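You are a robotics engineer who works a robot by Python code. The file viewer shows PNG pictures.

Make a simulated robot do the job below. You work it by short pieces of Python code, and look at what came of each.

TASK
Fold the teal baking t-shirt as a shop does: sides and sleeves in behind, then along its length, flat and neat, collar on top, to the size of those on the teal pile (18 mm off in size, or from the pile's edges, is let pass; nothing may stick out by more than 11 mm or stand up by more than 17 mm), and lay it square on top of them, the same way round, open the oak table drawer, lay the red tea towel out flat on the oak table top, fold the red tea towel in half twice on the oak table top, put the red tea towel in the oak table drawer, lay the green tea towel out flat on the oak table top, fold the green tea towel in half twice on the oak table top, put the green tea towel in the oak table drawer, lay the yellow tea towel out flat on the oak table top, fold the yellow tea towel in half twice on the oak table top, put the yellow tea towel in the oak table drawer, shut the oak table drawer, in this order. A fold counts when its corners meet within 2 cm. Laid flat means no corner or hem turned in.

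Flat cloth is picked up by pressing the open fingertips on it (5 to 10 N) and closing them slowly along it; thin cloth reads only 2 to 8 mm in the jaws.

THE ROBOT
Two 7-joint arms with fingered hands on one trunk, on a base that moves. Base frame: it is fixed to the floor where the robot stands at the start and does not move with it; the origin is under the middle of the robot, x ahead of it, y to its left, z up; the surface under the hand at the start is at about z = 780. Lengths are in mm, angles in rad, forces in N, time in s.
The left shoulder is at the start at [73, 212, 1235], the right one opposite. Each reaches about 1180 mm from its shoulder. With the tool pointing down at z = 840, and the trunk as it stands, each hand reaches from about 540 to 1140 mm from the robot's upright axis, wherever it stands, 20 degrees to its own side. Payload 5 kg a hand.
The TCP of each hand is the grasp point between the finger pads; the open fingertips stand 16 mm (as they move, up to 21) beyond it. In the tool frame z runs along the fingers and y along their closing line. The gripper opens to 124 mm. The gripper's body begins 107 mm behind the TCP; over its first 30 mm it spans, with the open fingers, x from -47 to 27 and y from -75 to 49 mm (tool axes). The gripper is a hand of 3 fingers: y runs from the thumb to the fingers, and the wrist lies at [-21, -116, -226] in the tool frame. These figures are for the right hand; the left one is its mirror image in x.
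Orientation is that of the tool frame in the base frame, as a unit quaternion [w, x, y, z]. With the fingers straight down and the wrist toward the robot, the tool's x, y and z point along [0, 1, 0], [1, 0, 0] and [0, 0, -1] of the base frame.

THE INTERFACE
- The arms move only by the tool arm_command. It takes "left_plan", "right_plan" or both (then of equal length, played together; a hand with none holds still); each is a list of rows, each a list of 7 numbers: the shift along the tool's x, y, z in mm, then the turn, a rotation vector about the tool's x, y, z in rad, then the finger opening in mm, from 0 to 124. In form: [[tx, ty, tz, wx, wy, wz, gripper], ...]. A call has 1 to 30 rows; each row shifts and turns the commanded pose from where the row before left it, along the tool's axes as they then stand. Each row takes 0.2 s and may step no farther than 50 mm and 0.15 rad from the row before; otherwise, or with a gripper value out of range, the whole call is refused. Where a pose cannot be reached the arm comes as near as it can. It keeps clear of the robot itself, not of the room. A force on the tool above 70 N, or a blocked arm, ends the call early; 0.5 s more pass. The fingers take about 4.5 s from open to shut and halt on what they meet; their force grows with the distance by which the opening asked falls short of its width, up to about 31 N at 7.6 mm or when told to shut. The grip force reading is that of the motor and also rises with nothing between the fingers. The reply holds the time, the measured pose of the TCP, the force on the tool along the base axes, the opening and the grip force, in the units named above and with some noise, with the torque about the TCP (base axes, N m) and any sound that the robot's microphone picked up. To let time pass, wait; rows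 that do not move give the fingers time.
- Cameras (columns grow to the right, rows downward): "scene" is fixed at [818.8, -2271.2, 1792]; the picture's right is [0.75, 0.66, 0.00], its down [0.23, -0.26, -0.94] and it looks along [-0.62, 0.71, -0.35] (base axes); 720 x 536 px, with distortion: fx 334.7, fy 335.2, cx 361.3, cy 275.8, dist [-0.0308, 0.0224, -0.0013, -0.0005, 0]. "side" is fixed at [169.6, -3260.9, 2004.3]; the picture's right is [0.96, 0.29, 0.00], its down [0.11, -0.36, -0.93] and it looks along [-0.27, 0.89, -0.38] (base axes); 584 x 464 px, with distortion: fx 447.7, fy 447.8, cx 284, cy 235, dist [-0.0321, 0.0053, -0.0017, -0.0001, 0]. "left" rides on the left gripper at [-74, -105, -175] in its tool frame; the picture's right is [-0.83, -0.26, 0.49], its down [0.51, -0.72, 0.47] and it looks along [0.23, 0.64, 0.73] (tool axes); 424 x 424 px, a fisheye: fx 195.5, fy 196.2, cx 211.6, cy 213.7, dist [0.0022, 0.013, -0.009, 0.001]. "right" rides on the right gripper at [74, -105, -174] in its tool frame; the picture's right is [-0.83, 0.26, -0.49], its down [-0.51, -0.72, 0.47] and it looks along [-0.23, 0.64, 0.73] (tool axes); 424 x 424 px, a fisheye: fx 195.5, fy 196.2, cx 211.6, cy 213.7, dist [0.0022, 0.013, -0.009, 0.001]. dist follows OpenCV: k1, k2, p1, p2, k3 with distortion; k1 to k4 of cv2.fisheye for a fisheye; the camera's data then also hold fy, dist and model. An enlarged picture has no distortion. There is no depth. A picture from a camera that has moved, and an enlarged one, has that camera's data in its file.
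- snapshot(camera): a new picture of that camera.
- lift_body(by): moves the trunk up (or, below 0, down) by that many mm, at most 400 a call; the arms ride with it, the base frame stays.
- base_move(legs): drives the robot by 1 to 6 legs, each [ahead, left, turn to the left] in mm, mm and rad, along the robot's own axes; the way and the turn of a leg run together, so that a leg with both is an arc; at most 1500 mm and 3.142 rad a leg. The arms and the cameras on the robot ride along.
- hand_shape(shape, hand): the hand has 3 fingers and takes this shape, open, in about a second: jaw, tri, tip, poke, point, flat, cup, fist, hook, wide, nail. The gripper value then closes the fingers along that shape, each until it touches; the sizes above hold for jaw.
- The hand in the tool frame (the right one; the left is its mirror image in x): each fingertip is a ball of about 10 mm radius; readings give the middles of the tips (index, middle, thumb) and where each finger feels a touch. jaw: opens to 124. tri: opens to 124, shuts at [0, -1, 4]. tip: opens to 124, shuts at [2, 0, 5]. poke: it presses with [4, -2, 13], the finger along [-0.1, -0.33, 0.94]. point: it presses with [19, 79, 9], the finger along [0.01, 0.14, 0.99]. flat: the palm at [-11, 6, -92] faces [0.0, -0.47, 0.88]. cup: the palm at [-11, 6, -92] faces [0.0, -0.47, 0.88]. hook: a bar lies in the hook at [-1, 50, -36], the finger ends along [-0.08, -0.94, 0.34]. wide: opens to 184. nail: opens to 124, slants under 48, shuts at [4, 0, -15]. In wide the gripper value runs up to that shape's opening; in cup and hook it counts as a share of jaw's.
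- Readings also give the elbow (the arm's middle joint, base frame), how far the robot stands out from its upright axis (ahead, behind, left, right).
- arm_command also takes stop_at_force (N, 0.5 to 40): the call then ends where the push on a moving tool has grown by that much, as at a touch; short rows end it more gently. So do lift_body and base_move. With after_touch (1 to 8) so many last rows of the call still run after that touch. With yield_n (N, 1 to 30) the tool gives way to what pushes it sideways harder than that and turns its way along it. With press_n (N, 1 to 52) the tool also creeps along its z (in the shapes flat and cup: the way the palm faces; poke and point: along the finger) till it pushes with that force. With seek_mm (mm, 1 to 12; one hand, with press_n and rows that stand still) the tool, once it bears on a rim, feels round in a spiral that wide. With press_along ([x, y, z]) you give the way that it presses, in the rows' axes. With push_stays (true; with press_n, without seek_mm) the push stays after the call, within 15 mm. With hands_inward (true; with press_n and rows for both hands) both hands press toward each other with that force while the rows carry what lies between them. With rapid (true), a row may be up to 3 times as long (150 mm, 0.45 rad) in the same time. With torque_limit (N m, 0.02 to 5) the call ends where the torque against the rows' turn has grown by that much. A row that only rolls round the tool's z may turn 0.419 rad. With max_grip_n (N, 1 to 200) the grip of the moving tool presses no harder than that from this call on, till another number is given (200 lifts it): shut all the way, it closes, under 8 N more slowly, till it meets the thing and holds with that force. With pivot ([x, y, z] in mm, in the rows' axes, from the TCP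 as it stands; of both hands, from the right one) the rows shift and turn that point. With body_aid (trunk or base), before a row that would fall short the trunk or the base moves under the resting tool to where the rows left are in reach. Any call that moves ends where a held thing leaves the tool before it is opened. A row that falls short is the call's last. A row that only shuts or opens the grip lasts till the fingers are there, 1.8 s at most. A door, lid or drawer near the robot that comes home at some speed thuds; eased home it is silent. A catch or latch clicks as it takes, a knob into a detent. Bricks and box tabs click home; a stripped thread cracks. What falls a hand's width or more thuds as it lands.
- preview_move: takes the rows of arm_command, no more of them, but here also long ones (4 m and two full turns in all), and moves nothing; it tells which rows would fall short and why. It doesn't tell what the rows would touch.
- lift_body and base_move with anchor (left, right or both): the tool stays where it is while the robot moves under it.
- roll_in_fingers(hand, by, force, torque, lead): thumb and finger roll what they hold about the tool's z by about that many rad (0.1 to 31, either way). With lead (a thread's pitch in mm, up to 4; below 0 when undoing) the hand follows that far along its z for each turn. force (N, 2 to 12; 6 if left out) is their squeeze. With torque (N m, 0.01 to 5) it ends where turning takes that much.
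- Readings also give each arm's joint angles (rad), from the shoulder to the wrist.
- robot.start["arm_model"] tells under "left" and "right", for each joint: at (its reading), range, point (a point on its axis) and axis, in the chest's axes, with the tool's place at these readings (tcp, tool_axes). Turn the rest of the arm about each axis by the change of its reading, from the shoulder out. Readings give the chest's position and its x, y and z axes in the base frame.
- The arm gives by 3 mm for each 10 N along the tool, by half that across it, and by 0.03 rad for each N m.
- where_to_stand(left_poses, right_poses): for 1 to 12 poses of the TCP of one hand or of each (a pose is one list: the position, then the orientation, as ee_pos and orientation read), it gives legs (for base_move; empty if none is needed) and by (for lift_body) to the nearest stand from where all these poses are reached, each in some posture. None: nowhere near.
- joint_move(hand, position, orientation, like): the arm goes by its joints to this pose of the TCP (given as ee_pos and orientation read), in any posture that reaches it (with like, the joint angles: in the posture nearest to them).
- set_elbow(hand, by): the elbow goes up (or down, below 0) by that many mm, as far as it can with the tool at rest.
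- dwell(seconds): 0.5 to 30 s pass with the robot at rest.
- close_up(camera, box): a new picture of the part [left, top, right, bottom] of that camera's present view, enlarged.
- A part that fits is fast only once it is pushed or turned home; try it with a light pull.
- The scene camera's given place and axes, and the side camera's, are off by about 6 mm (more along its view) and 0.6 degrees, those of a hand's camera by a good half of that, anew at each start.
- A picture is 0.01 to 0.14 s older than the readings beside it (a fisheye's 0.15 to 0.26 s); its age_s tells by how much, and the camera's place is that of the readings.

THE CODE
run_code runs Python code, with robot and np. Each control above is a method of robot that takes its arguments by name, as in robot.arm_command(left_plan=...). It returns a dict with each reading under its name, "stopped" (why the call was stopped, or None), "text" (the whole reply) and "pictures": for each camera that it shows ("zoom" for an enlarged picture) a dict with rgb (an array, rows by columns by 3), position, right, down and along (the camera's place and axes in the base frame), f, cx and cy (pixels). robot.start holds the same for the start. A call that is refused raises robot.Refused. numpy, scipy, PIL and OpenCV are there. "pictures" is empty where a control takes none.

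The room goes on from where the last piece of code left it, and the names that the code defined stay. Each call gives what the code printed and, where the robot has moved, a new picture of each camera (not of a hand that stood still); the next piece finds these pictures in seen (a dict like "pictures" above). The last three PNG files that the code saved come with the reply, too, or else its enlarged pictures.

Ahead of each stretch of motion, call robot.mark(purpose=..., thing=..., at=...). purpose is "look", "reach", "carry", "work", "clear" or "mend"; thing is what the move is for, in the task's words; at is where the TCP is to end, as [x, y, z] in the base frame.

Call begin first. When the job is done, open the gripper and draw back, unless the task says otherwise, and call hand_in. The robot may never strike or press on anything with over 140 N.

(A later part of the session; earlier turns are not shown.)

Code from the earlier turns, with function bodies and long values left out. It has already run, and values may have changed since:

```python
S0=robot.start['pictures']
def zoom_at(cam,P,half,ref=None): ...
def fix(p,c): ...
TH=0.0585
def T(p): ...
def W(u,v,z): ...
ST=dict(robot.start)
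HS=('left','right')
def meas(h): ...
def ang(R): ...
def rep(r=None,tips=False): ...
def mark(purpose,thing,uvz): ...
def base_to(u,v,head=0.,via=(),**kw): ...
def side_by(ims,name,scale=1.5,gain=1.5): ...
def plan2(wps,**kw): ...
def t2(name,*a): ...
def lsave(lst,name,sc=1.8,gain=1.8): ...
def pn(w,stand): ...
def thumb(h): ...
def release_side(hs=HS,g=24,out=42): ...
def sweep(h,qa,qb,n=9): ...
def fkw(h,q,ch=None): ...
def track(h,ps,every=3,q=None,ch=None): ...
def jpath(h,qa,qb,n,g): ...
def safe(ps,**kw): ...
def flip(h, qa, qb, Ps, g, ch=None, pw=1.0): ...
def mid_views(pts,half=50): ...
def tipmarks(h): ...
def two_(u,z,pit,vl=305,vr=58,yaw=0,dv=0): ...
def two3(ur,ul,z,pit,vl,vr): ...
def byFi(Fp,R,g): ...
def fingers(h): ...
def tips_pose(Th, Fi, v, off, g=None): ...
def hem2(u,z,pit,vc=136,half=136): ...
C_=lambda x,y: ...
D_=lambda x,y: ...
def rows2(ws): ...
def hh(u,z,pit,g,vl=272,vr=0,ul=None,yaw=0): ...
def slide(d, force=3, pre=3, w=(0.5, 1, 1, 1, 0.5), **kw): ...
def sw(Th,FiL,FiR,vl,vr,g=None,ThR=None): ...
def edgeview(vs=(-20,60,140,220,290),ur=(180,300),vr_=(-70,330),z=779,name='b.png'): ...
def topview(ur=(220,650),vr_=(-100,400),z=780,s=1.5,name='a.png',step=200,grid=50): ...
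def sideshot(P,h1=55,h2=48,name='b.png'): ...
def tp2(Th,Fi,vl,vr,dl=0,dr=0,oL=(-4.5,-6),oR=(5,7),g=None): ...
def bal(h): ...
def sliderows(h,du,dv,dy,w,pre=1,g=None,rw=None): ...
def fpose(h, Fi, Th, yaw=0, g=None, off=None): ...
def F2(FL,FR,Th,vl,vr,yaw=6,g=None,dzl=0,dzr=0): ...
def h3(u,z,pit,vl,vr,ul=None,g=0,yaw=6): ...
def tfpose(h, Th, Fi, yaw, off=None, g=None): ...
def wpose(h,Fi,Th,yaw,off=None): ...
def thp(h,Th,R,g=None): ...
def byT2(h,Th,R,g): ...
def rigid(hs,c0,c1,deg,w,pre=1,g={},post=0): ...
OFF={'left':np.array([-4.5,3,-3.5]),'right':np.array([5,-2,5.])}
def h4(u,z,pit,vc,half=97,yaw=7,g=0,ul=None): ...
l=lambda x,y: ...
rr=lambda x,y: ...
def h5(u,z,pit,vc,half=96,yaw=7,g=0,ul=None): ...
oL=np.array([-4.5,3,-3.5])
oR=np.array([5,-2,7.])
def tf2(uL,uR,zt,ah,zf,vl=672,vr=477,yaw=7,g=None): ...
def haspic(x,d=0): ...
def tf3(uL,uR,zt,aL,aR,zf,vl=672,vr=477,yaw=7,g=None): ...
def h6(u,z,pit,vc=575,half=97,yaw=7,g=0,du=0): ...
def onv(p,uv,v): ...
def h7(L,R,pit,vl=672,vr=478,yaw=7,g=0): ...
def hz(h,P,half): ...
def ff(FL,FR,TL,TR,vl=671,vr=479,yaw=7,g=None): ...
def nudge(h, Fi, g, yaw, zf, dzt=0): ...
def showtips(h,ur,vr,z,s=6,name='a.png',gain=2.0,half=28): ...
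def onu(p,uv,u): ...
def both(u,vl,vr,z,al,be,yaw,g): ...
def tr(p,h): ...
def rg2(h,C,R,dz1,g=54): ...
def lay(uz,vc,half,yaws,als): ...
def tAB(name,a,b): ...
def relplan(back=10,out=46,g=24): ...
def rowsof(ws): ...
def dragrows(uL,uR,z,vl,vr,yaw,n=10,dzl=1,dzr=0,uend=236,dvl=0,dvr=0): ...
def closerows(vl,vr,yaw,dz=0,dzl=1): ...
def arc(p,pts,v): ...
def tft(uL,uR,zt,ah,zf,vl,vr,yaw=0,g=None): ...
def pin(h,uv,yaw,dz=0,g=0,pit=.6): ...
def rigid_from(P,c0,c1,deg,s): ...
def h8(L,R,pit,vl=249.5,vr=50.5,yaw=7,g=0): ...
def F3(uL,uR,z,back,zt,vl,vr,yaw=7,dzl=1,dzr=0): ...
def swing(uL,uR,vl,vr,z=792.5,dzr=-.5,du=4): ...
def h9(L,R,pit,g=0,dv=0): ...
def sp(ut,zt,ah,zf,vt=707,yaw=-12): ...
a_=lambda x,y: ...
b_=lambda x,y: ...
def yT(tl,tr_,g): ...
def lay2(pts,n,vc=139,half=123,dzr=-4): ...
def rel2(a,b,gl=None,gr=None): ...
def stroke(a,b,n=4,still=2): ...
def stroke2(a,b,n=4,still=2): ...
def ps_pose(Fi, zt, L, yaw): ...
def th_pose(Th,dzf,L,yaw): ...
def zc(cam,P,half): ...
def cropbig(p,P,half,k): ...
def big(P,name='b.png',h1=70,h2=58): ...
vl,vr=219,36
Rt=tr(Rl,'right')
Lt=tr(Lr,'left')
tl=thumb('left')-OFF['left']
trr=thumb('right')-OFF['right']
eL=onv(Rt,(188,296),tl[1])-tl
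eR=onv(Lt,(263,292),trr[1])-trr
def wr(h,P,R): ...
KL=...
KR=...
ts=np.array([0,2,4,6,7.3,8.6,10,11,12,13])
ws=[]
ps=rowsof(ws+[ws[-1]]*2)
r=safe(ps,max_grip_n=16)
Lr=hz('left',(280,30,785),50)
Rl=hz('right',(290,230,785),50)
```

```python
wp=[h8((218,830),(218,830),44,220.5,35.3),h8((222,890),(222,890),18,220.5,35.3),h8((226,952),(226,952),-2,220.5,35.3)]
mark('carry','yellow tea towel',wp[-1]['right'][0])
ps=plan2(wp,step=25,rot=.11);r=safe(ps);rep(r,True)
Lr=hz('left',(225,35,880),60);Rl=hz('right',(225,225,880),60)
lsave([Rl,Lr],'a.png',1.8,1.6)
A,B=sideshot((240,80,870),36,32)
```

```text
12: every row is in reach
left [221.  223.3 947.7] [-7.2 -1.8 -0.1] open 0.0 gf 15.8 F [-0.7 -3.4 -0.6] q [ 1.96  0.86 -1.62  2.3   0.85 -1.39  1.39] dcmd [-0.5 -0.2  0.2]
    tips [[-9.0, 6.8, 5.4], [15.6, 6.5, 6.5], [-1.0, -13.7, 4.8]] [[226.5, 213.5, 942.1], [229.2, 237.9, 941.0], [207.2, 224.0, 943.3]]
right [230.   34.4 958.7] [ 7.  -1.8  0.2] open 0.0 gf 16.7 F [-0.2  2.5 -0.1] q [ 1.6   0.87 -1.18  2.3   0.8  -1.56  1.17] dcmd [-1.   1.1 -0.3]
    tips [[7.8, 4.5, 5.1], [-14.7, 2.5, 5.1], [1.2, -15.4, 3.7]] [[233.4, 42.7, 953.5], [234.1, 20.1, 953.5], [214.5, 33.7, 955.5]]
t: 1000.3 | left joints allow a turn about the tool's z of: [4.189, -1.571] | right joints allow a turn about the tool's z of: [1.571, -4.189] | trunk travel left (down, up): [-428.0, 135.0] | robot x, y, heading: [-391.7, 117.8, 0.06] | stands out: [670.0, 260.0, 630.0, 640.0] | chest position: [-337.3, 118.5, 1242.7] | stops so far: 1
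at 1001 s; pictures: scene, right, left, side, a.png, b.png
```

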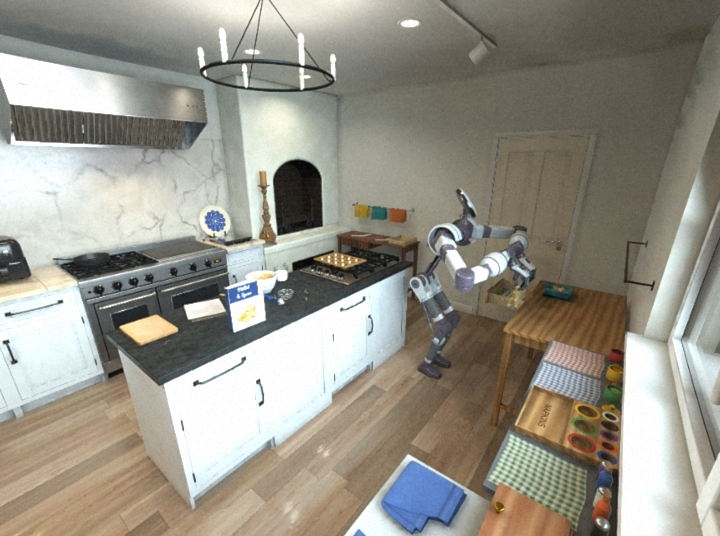

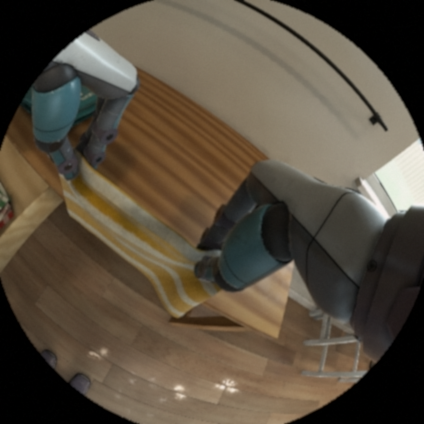

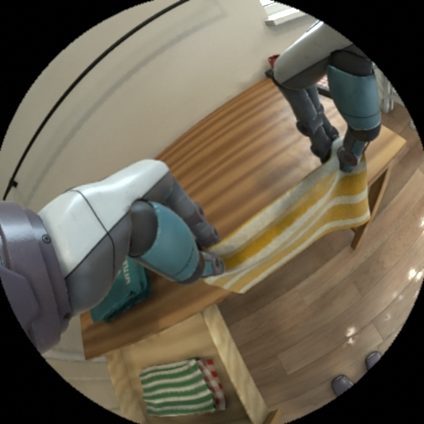

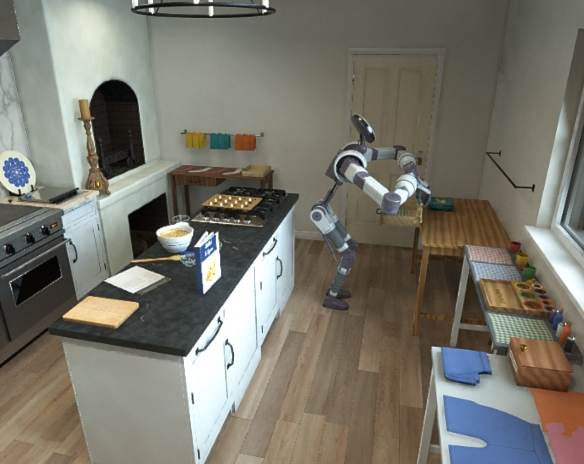

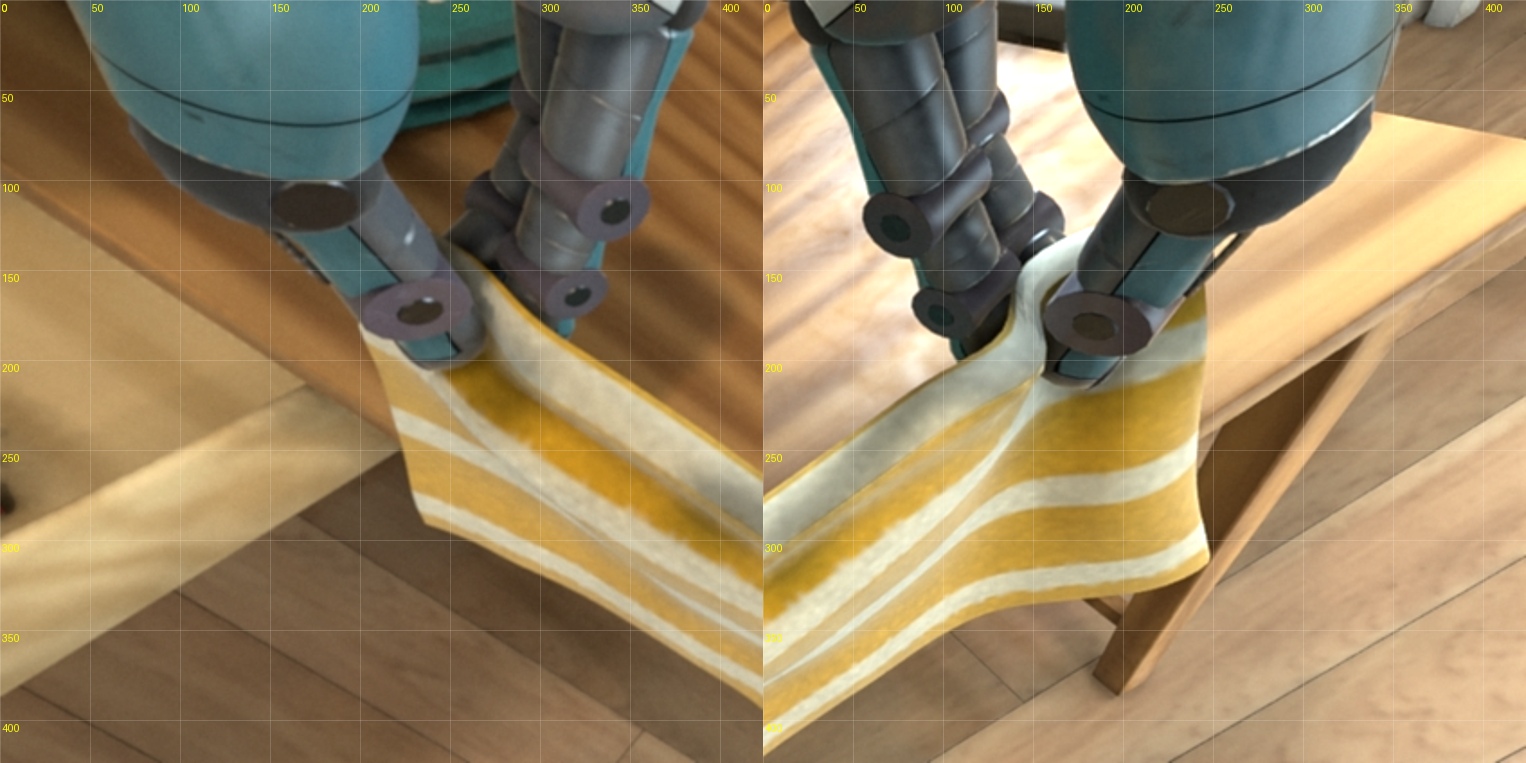

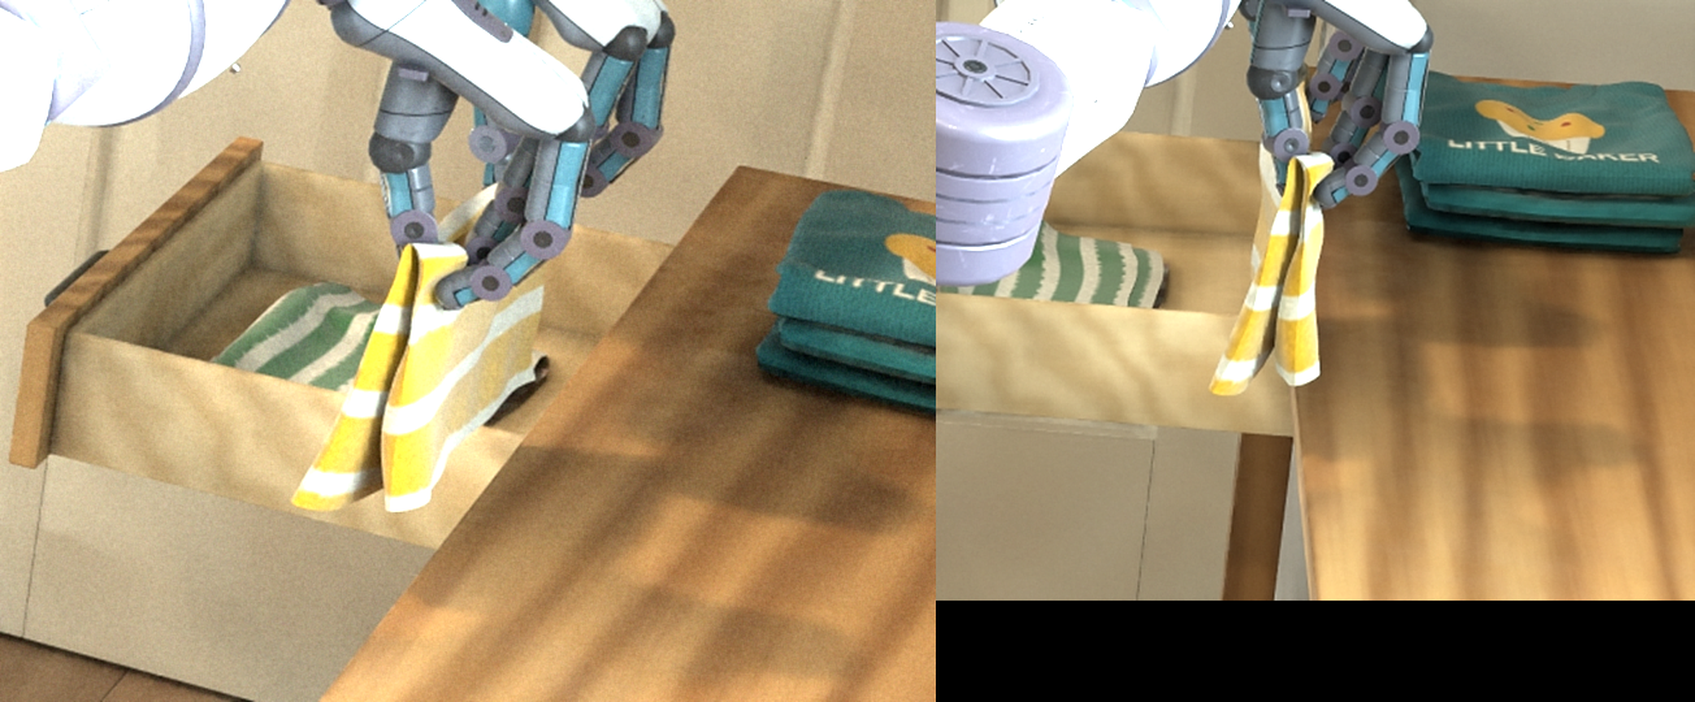

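```python
mark('carry','yellow tea towel',(20,485,958))
r=base_to(-590,590,via=[(-445,495,0.)]);rep(r)
x,y,a=ST['robot x, y, heading'];print(T([x,y,0]),a-TH)
print('pinches true',T(meas('left')[0])-oL,T(meas('right')[0])-oR)
Lr=hz('left',(60,560,720),75);Rl=hz('right',(60,620,720),75)
lsave([Rl,Lr],'a.png',1.8,1.8)
A,B=sideshot((80,580,800),40,36)
```

```text
left [ 15.4 670.8 947. ] [-7.2 -1.9  0. ] open 0.0 gf 16.4 F [-0.3 -3.5 -0.2] q [ 1.96  0.86 -1.62  2.3   0.84 -1.39  1.39] dcmd [0. 0. 0.]
right [ 24.  481.9 958.4] [ 6.9 -2.2  0.1] open 0.0 gf 15.5 F [-0.2  2.1 -0.2] q [ 1.6   0.86 -1.18  2.29  0.81 -1.56  1.17] dcmd [0. 0. 0.]
t: 1006.4 | trunk travel left (down, up): [-428.0, 136.0] | robot x, y, heading: [-626.6, 551.3, 0.065] | stands out: [670.0, 260.0, 630.0, 640.0] | chest position: [-569.3, 554.9, 1242.6] | stops so far: 1
[-593.29545686  586.99212164    0.        ] 0.006499999999999999
pinches true [ 19.94844112 667.84435279 950.5       ] [ 19.01733788 483.9201775  951.4       ]
at 1007 s; pictures: scene, right, left, side, a.png, b.png
```

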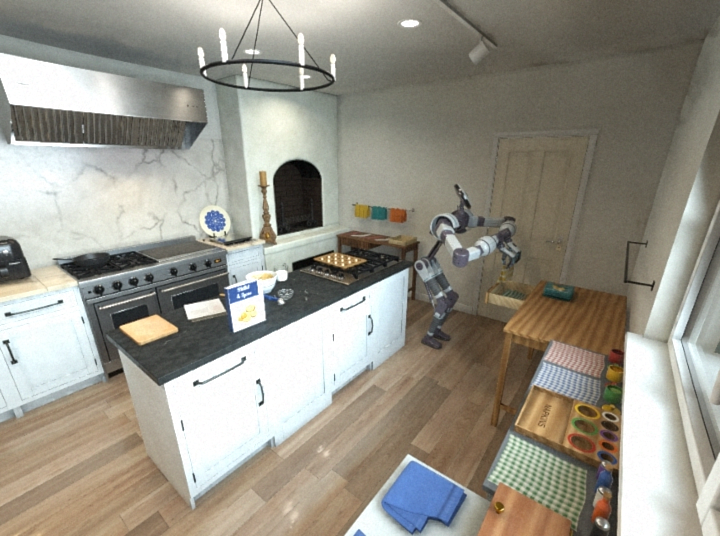

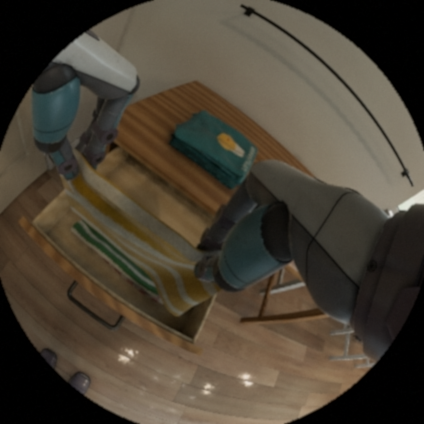

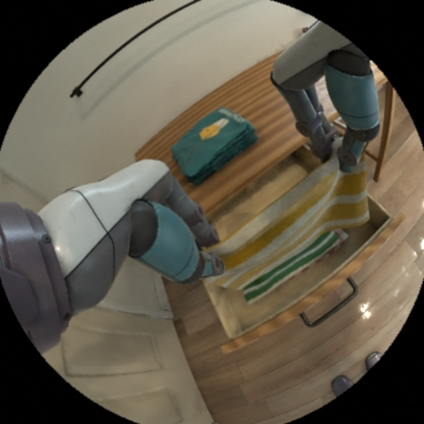

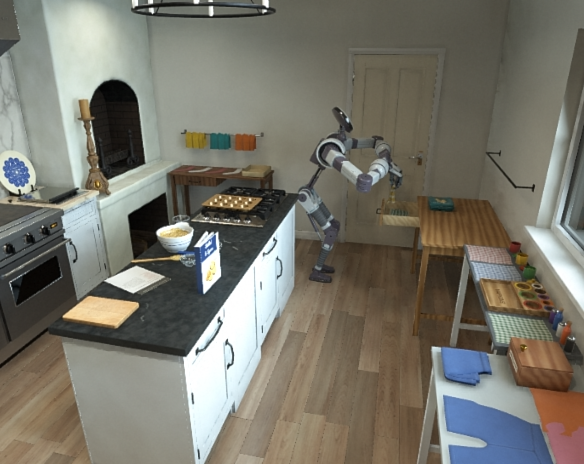

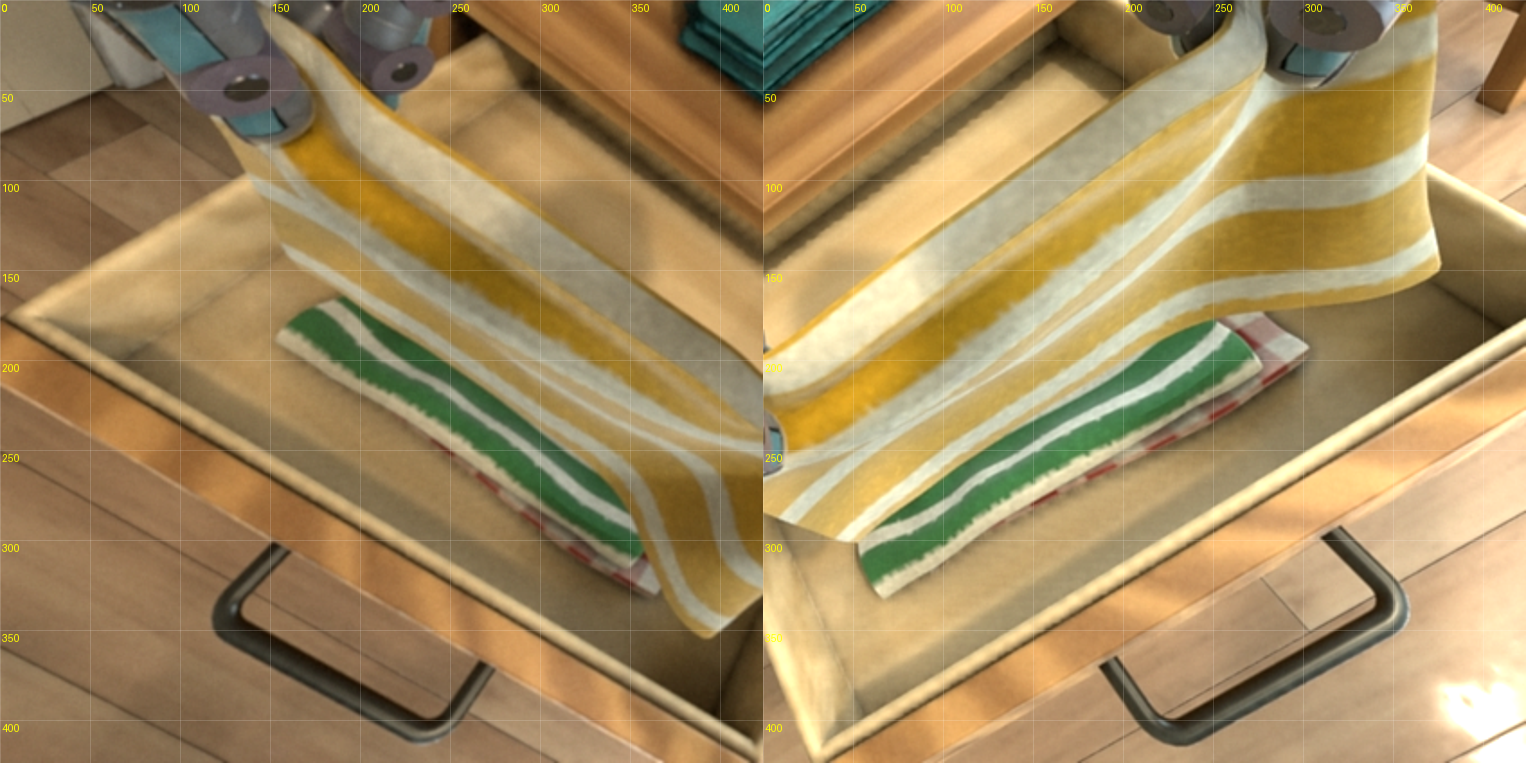

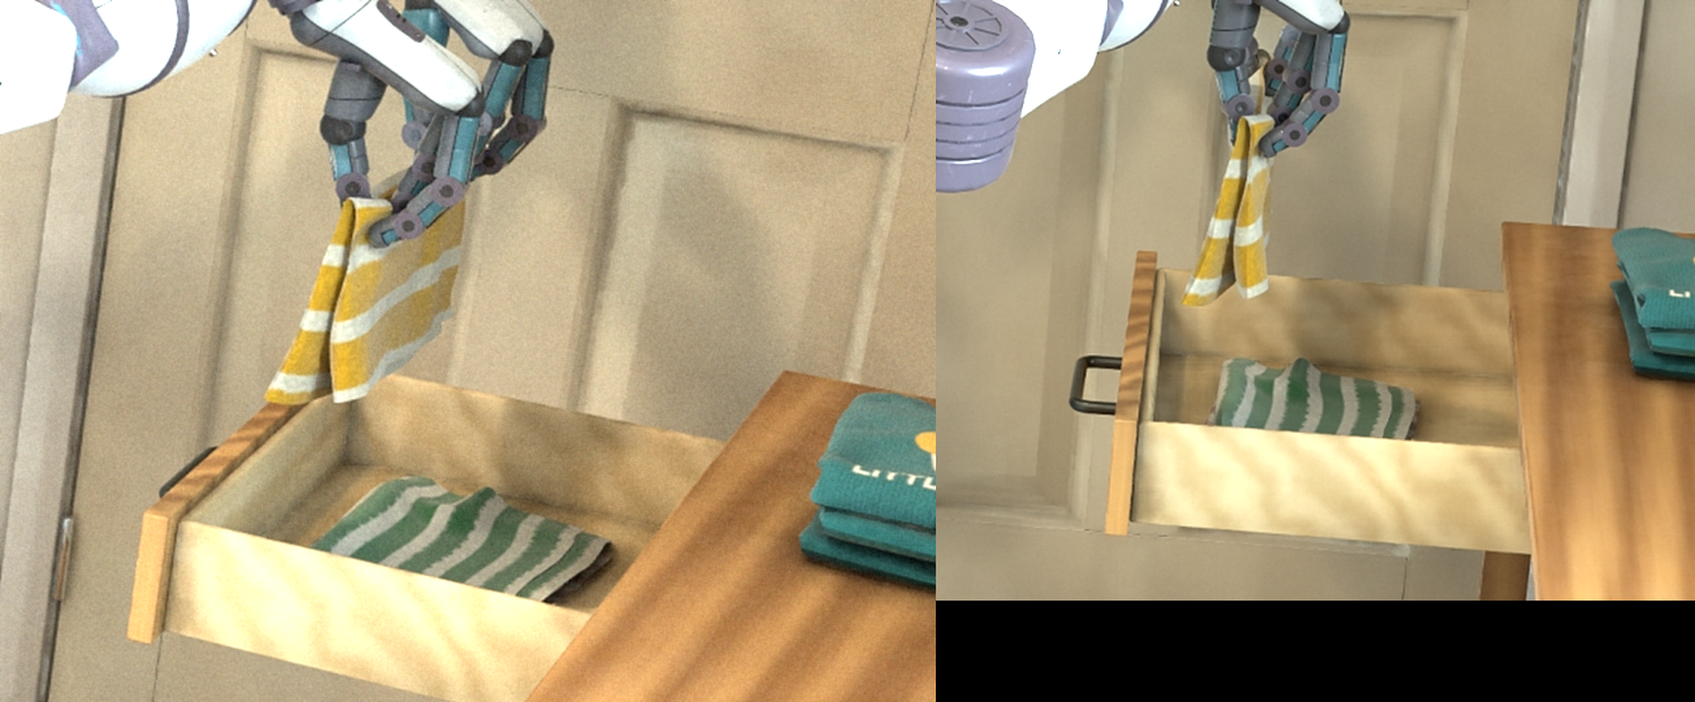

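```python
tAB('lower R',(265,402),(1184,302));tAB('upper R a',(335,402),(1245,298));tAB('upper R b',(360,398),(1268,293));tAB('top R',(360,198),(1252,114))
Rt=tr(Rl,'right');Lt=tr(Lr,'left')
t2('lowR',(Rt,(394,353)),(Lt,(376,149)))
t2('lowL',(Rt,(160,145)),(Lt,(48,300)))
t2('green fold L',(Rt,(154,189)),(Lt,(67,332)))
t2('green fold R',(Rt,(352,315)),(Lt,(276,205)))
t2('red fold R',(Rt,(364,331)),(Lt,(303,193)))
A2=fix(zoom_at('scene',W(25,690,815),12,S0['scene']),'scene');B2=fix(zoom_at('scene',W(80,700,690),15,S0['scene']),'scene')
side_by([A2,B2],'c.png',1.2,1.8)
```

```text
lower R [-30.9 440.4 817.6] [2.0, 2.0]
upper R a [ 16.3 441.6 826.2] [0.1, 0.1]
upper R b [ 33.7 436.9 833.9] [0.6, 0.6]
top R [  8.5 456.9 974.1] [0.4, 0.4]
lowR [-32.1 446.1 826.3] [1.7, 1.7]
lowL [ 11.  695.8 797.6] [3.1, 3.1]
green fold L [ 15.5 738.1 626.9] [1.0, 1.0]
green fold R [  8.4 459.8 643.4] [1.7, 1.7]
red fold R [ -4.  444.1 678.3] [0.2, 0.2]
at 1009 s; pictures: c.png
```

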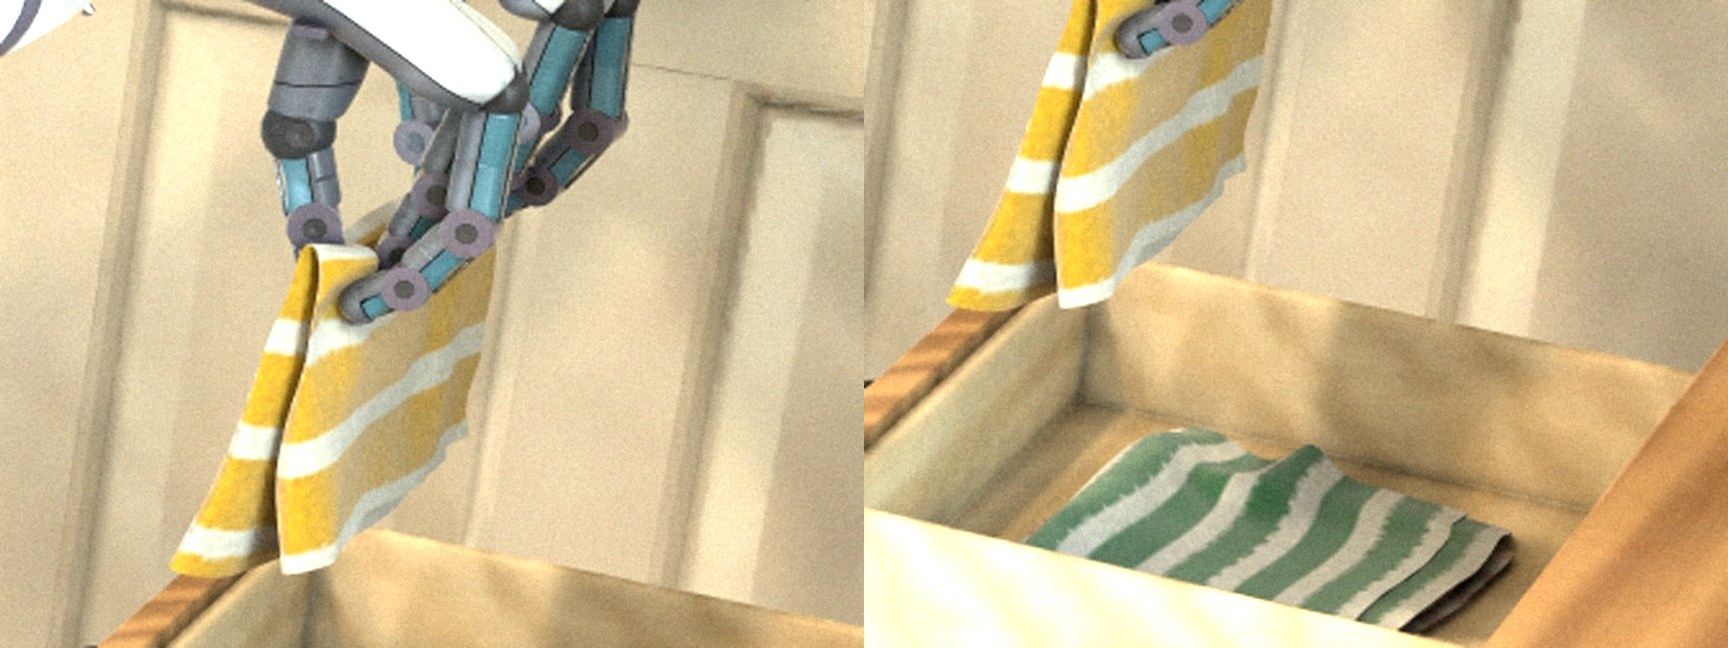

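```python
VL,VR=670.5,487
wp=[h9((100,925),(101,925),11,dv=-1.5),h9((165,886),(166,885),21),h9((198,850),(202,848),25),h9((203,827),(209,823),25)]
mark('carry','yellow tea towel',wp[-1]['right'][0])
ps=plan2(wp,step=30,rot=.1)
track('left',ps['left'],5);track('right',ps['right'],5)
r=safe(ps);rep(r)
A,B=sideshot((170,560,740),30,28)
Lr=hz('left',(180,490,700),60);Rl=hz('right',(200,670,700),60)
lsave([Rl,Lr],'a.png',1.8,2.0)
```

```text
l [129. 673. 904.] [-7. 16.  0.] [ 1.81  0.84 -1.63  2.14  0.38 -1.21  1.43] 0 [-180. 1130. 1150.]
    l [198. 674. 824.] [-7. 25. -0.] [ 1.63  0.77 -1.61  1.93  0.04 -1.04  1.52] 0 [-180. 1110. 1080.]
    r [141. 484. 913.] [ 7. 16. -0.] [ 1.52  0.84 -1.25  2.12  0.38 -1.25  1.19] 0 [-220.   40. 1070.]
    r [214. 485. 830.] [ 7. 25. -0.] [ 1.39  0.77 -1.27  1.9   0.07 -1.01  1.27] 0 [-220.   70. 1010.]
10: every row is in reach
left [198.1 673.4 824.6] [-7.2 25.   0.2] open 0.0 gf 15.2 F [-0.2 -0.8 -0.1] q [ 1.7   0.77 -1.69  1.93  0.05 -1.04  1.58] dcmd [-0.4 -0.1  1.1]
right [213.7 485.6 830.9] [ 6.9 25.  -0. ] open 0.0 gf 15.7 F [0.  0.2 0.1] q [ 1.39  0.77 -1.27  1.9   0.07 -1.02  1.27] dcmd [-0.3  0.6  0.9]
t: 1011.6 | left joints allow a turn about the tool's z of: [5.934, -1.92] | right joints allow a turn about the tool's z of: [1.571, -1.047] | trunk travel left (down, up): [-428.0, 136.0] | robot x, y, heading: [-626.6, 551.4, 0.065] | stands out: [840.0, 260.0, 600.0, 600.0] | chest position: [-569.9, 555.3, 1242.5] | stops so far: 1
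at 1012 s; pictures: scene, right, left, side, b.png, a.png
```

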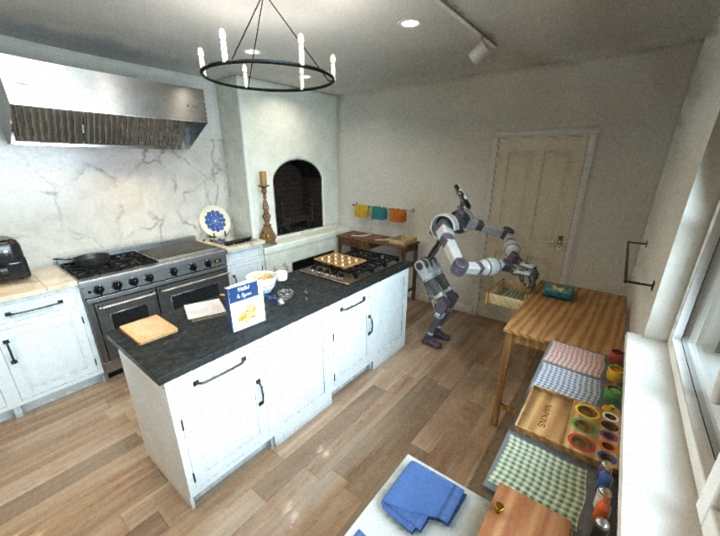

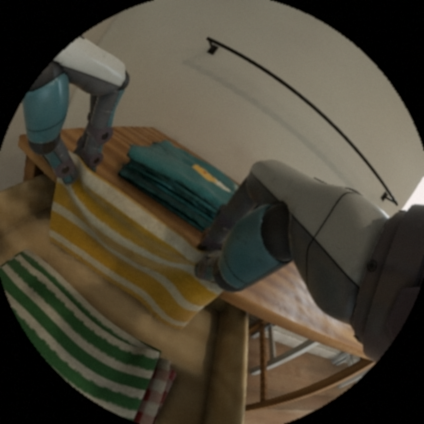

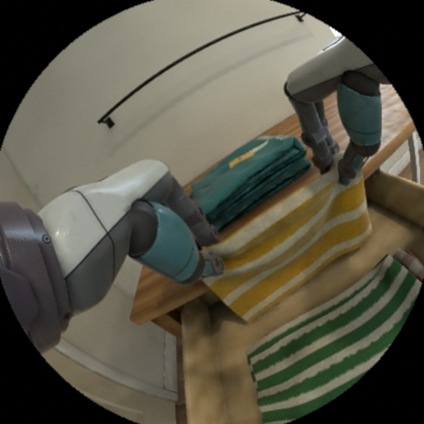

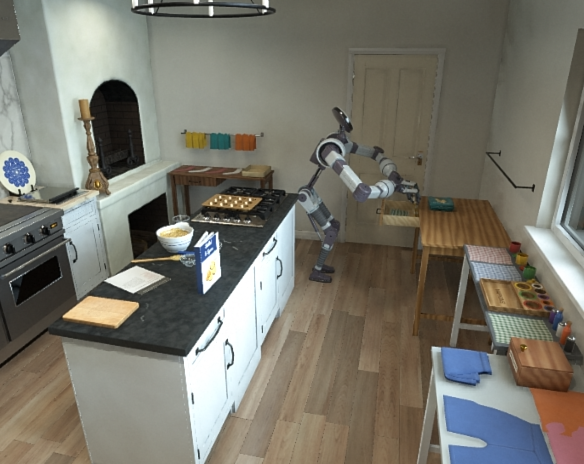

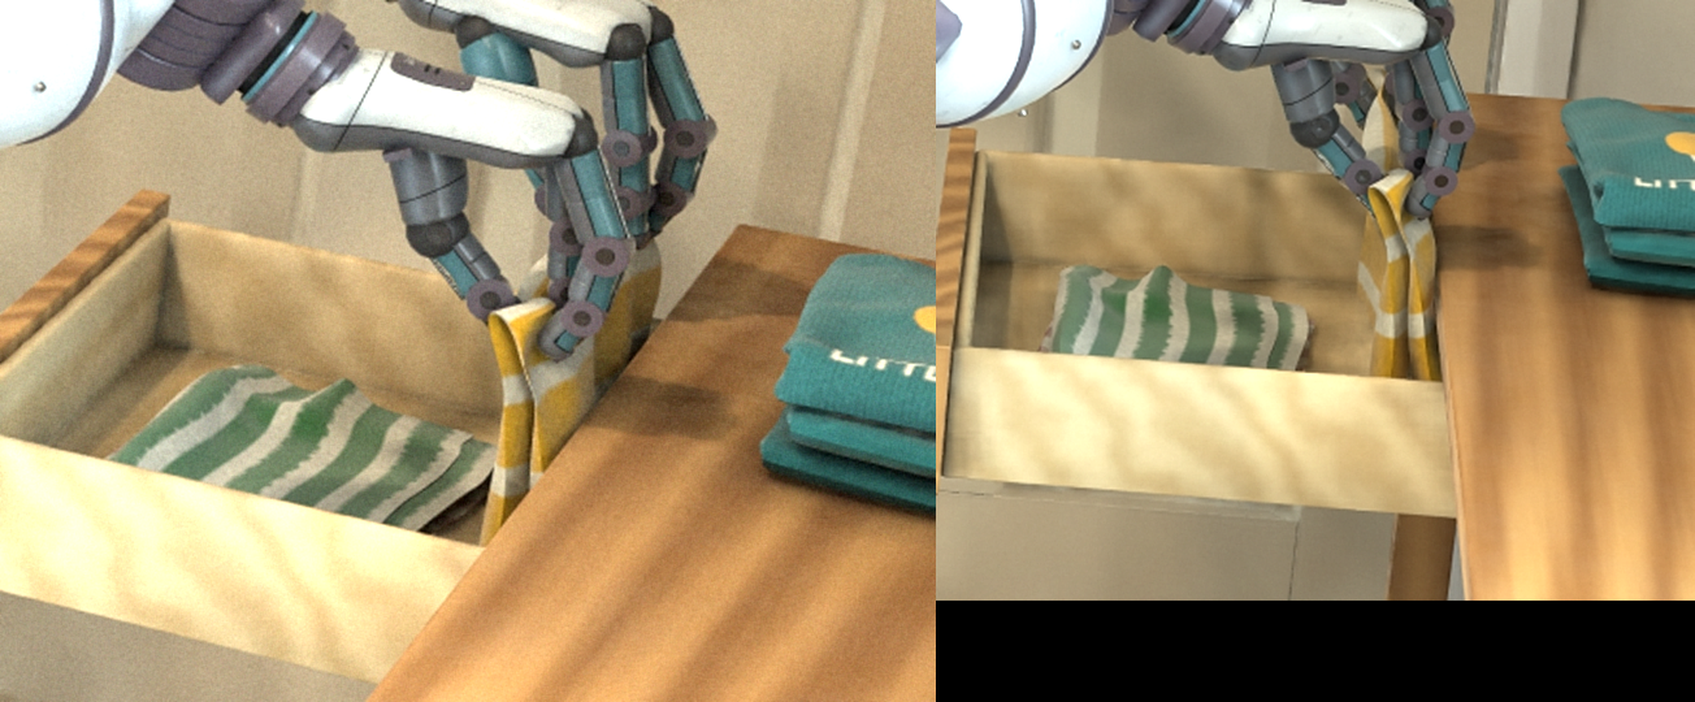

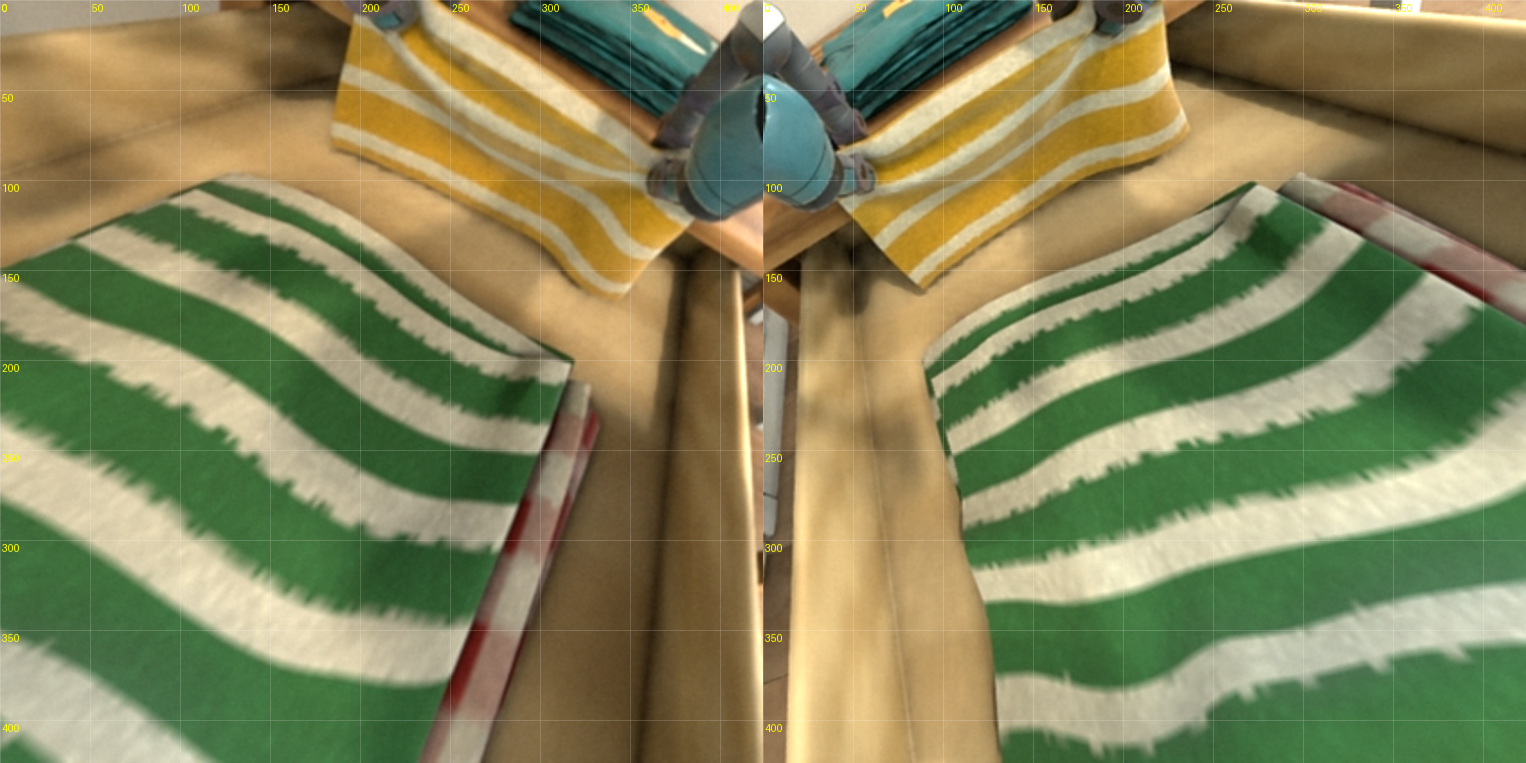

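```python
Rt=tr(Rl,'right');Lt=tr(Lr,'left')
t2('yel lowR',(Rt,(345,165)),(Lt,(236,71)))
t2('yel lowL',(Rt,(185,82)),(Lt,(88,160)))
t2('green farR',(Rt,(318,200)),(Lt,(272,101)))
t2('red farR',(Rt,(327,213)),(Lt,(297,96)))
t2('green farL',(Rt,(128,97)),(Lt,(89,200)))
```

```text
yel lowR [211.5 439.2 670. ] [2.8, 2.8]
yel lowL [216.2 706.5 651.6] [0.6, 0.6]
green farR [150.  465.  683.7] [2.7, 2.7]
red farR [138.9 452.3 693.4] [2.9, 2.9]
green farL [172.6 730.4 638.3] [2.7, 2.7]
at 1012 s; pictures: none, as the robot has not moved
```

```python
wp=[h9((183,816),(185,814),25),h9((158,810),(159,808),25),h9((133,802),(134,800),25),h9((108,790),(110,789),25)]
mark('carry','yellow tea towel',(45,485,720))
r=safe(plan2(wp,n=7));rep(r)
A,B=sideshot((130,560,730),30,28)
Lr=hz('left',(160,480,690),50);Rl=hz('right',(180,680,690),50)
lsave([Rl,Lr],'a.png',1.8,2.0)
```

```text
7: every row is in reach
left [102.8 673.2 786.6] [-7.3 25.1  0.1] open 0.0 gf 16.1 F [ 0.  -1.7 -1. ] q [ 1.59  0.83 -1.73  2.1  -0.11 -1.17  1.65] dcmd [-0.7 -0.3  0.1]
right [114.6 485.2 796.8] [ 6.9 25.1 -0.1] open 0.0 gf 15.4 F [ 0.1  0.4 -0.1] q [ 1.24  0.84 -1.29  2.09 -0.09 -1.11  1.36] dcmd [-0.4  0.2  0.8]
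t: 1014.0 | left joints allow a turn about the tool's z of: [1.571, -1.571] | right joints allow a turn about the tool's z of: [1.571, -1.396] | trunk travel left (down, up): [-428.0, 136.0] | robot x, y, heading: [-626.6, 551.4, 0.065] | stands out: [740.0, 260.0, 620.0, 630.0] | chest position: [-569.9, 555.0, 1242.6] | stops so far: 1
at 1014 s; pictures: scene, right, left, side, b.png, a.png
```

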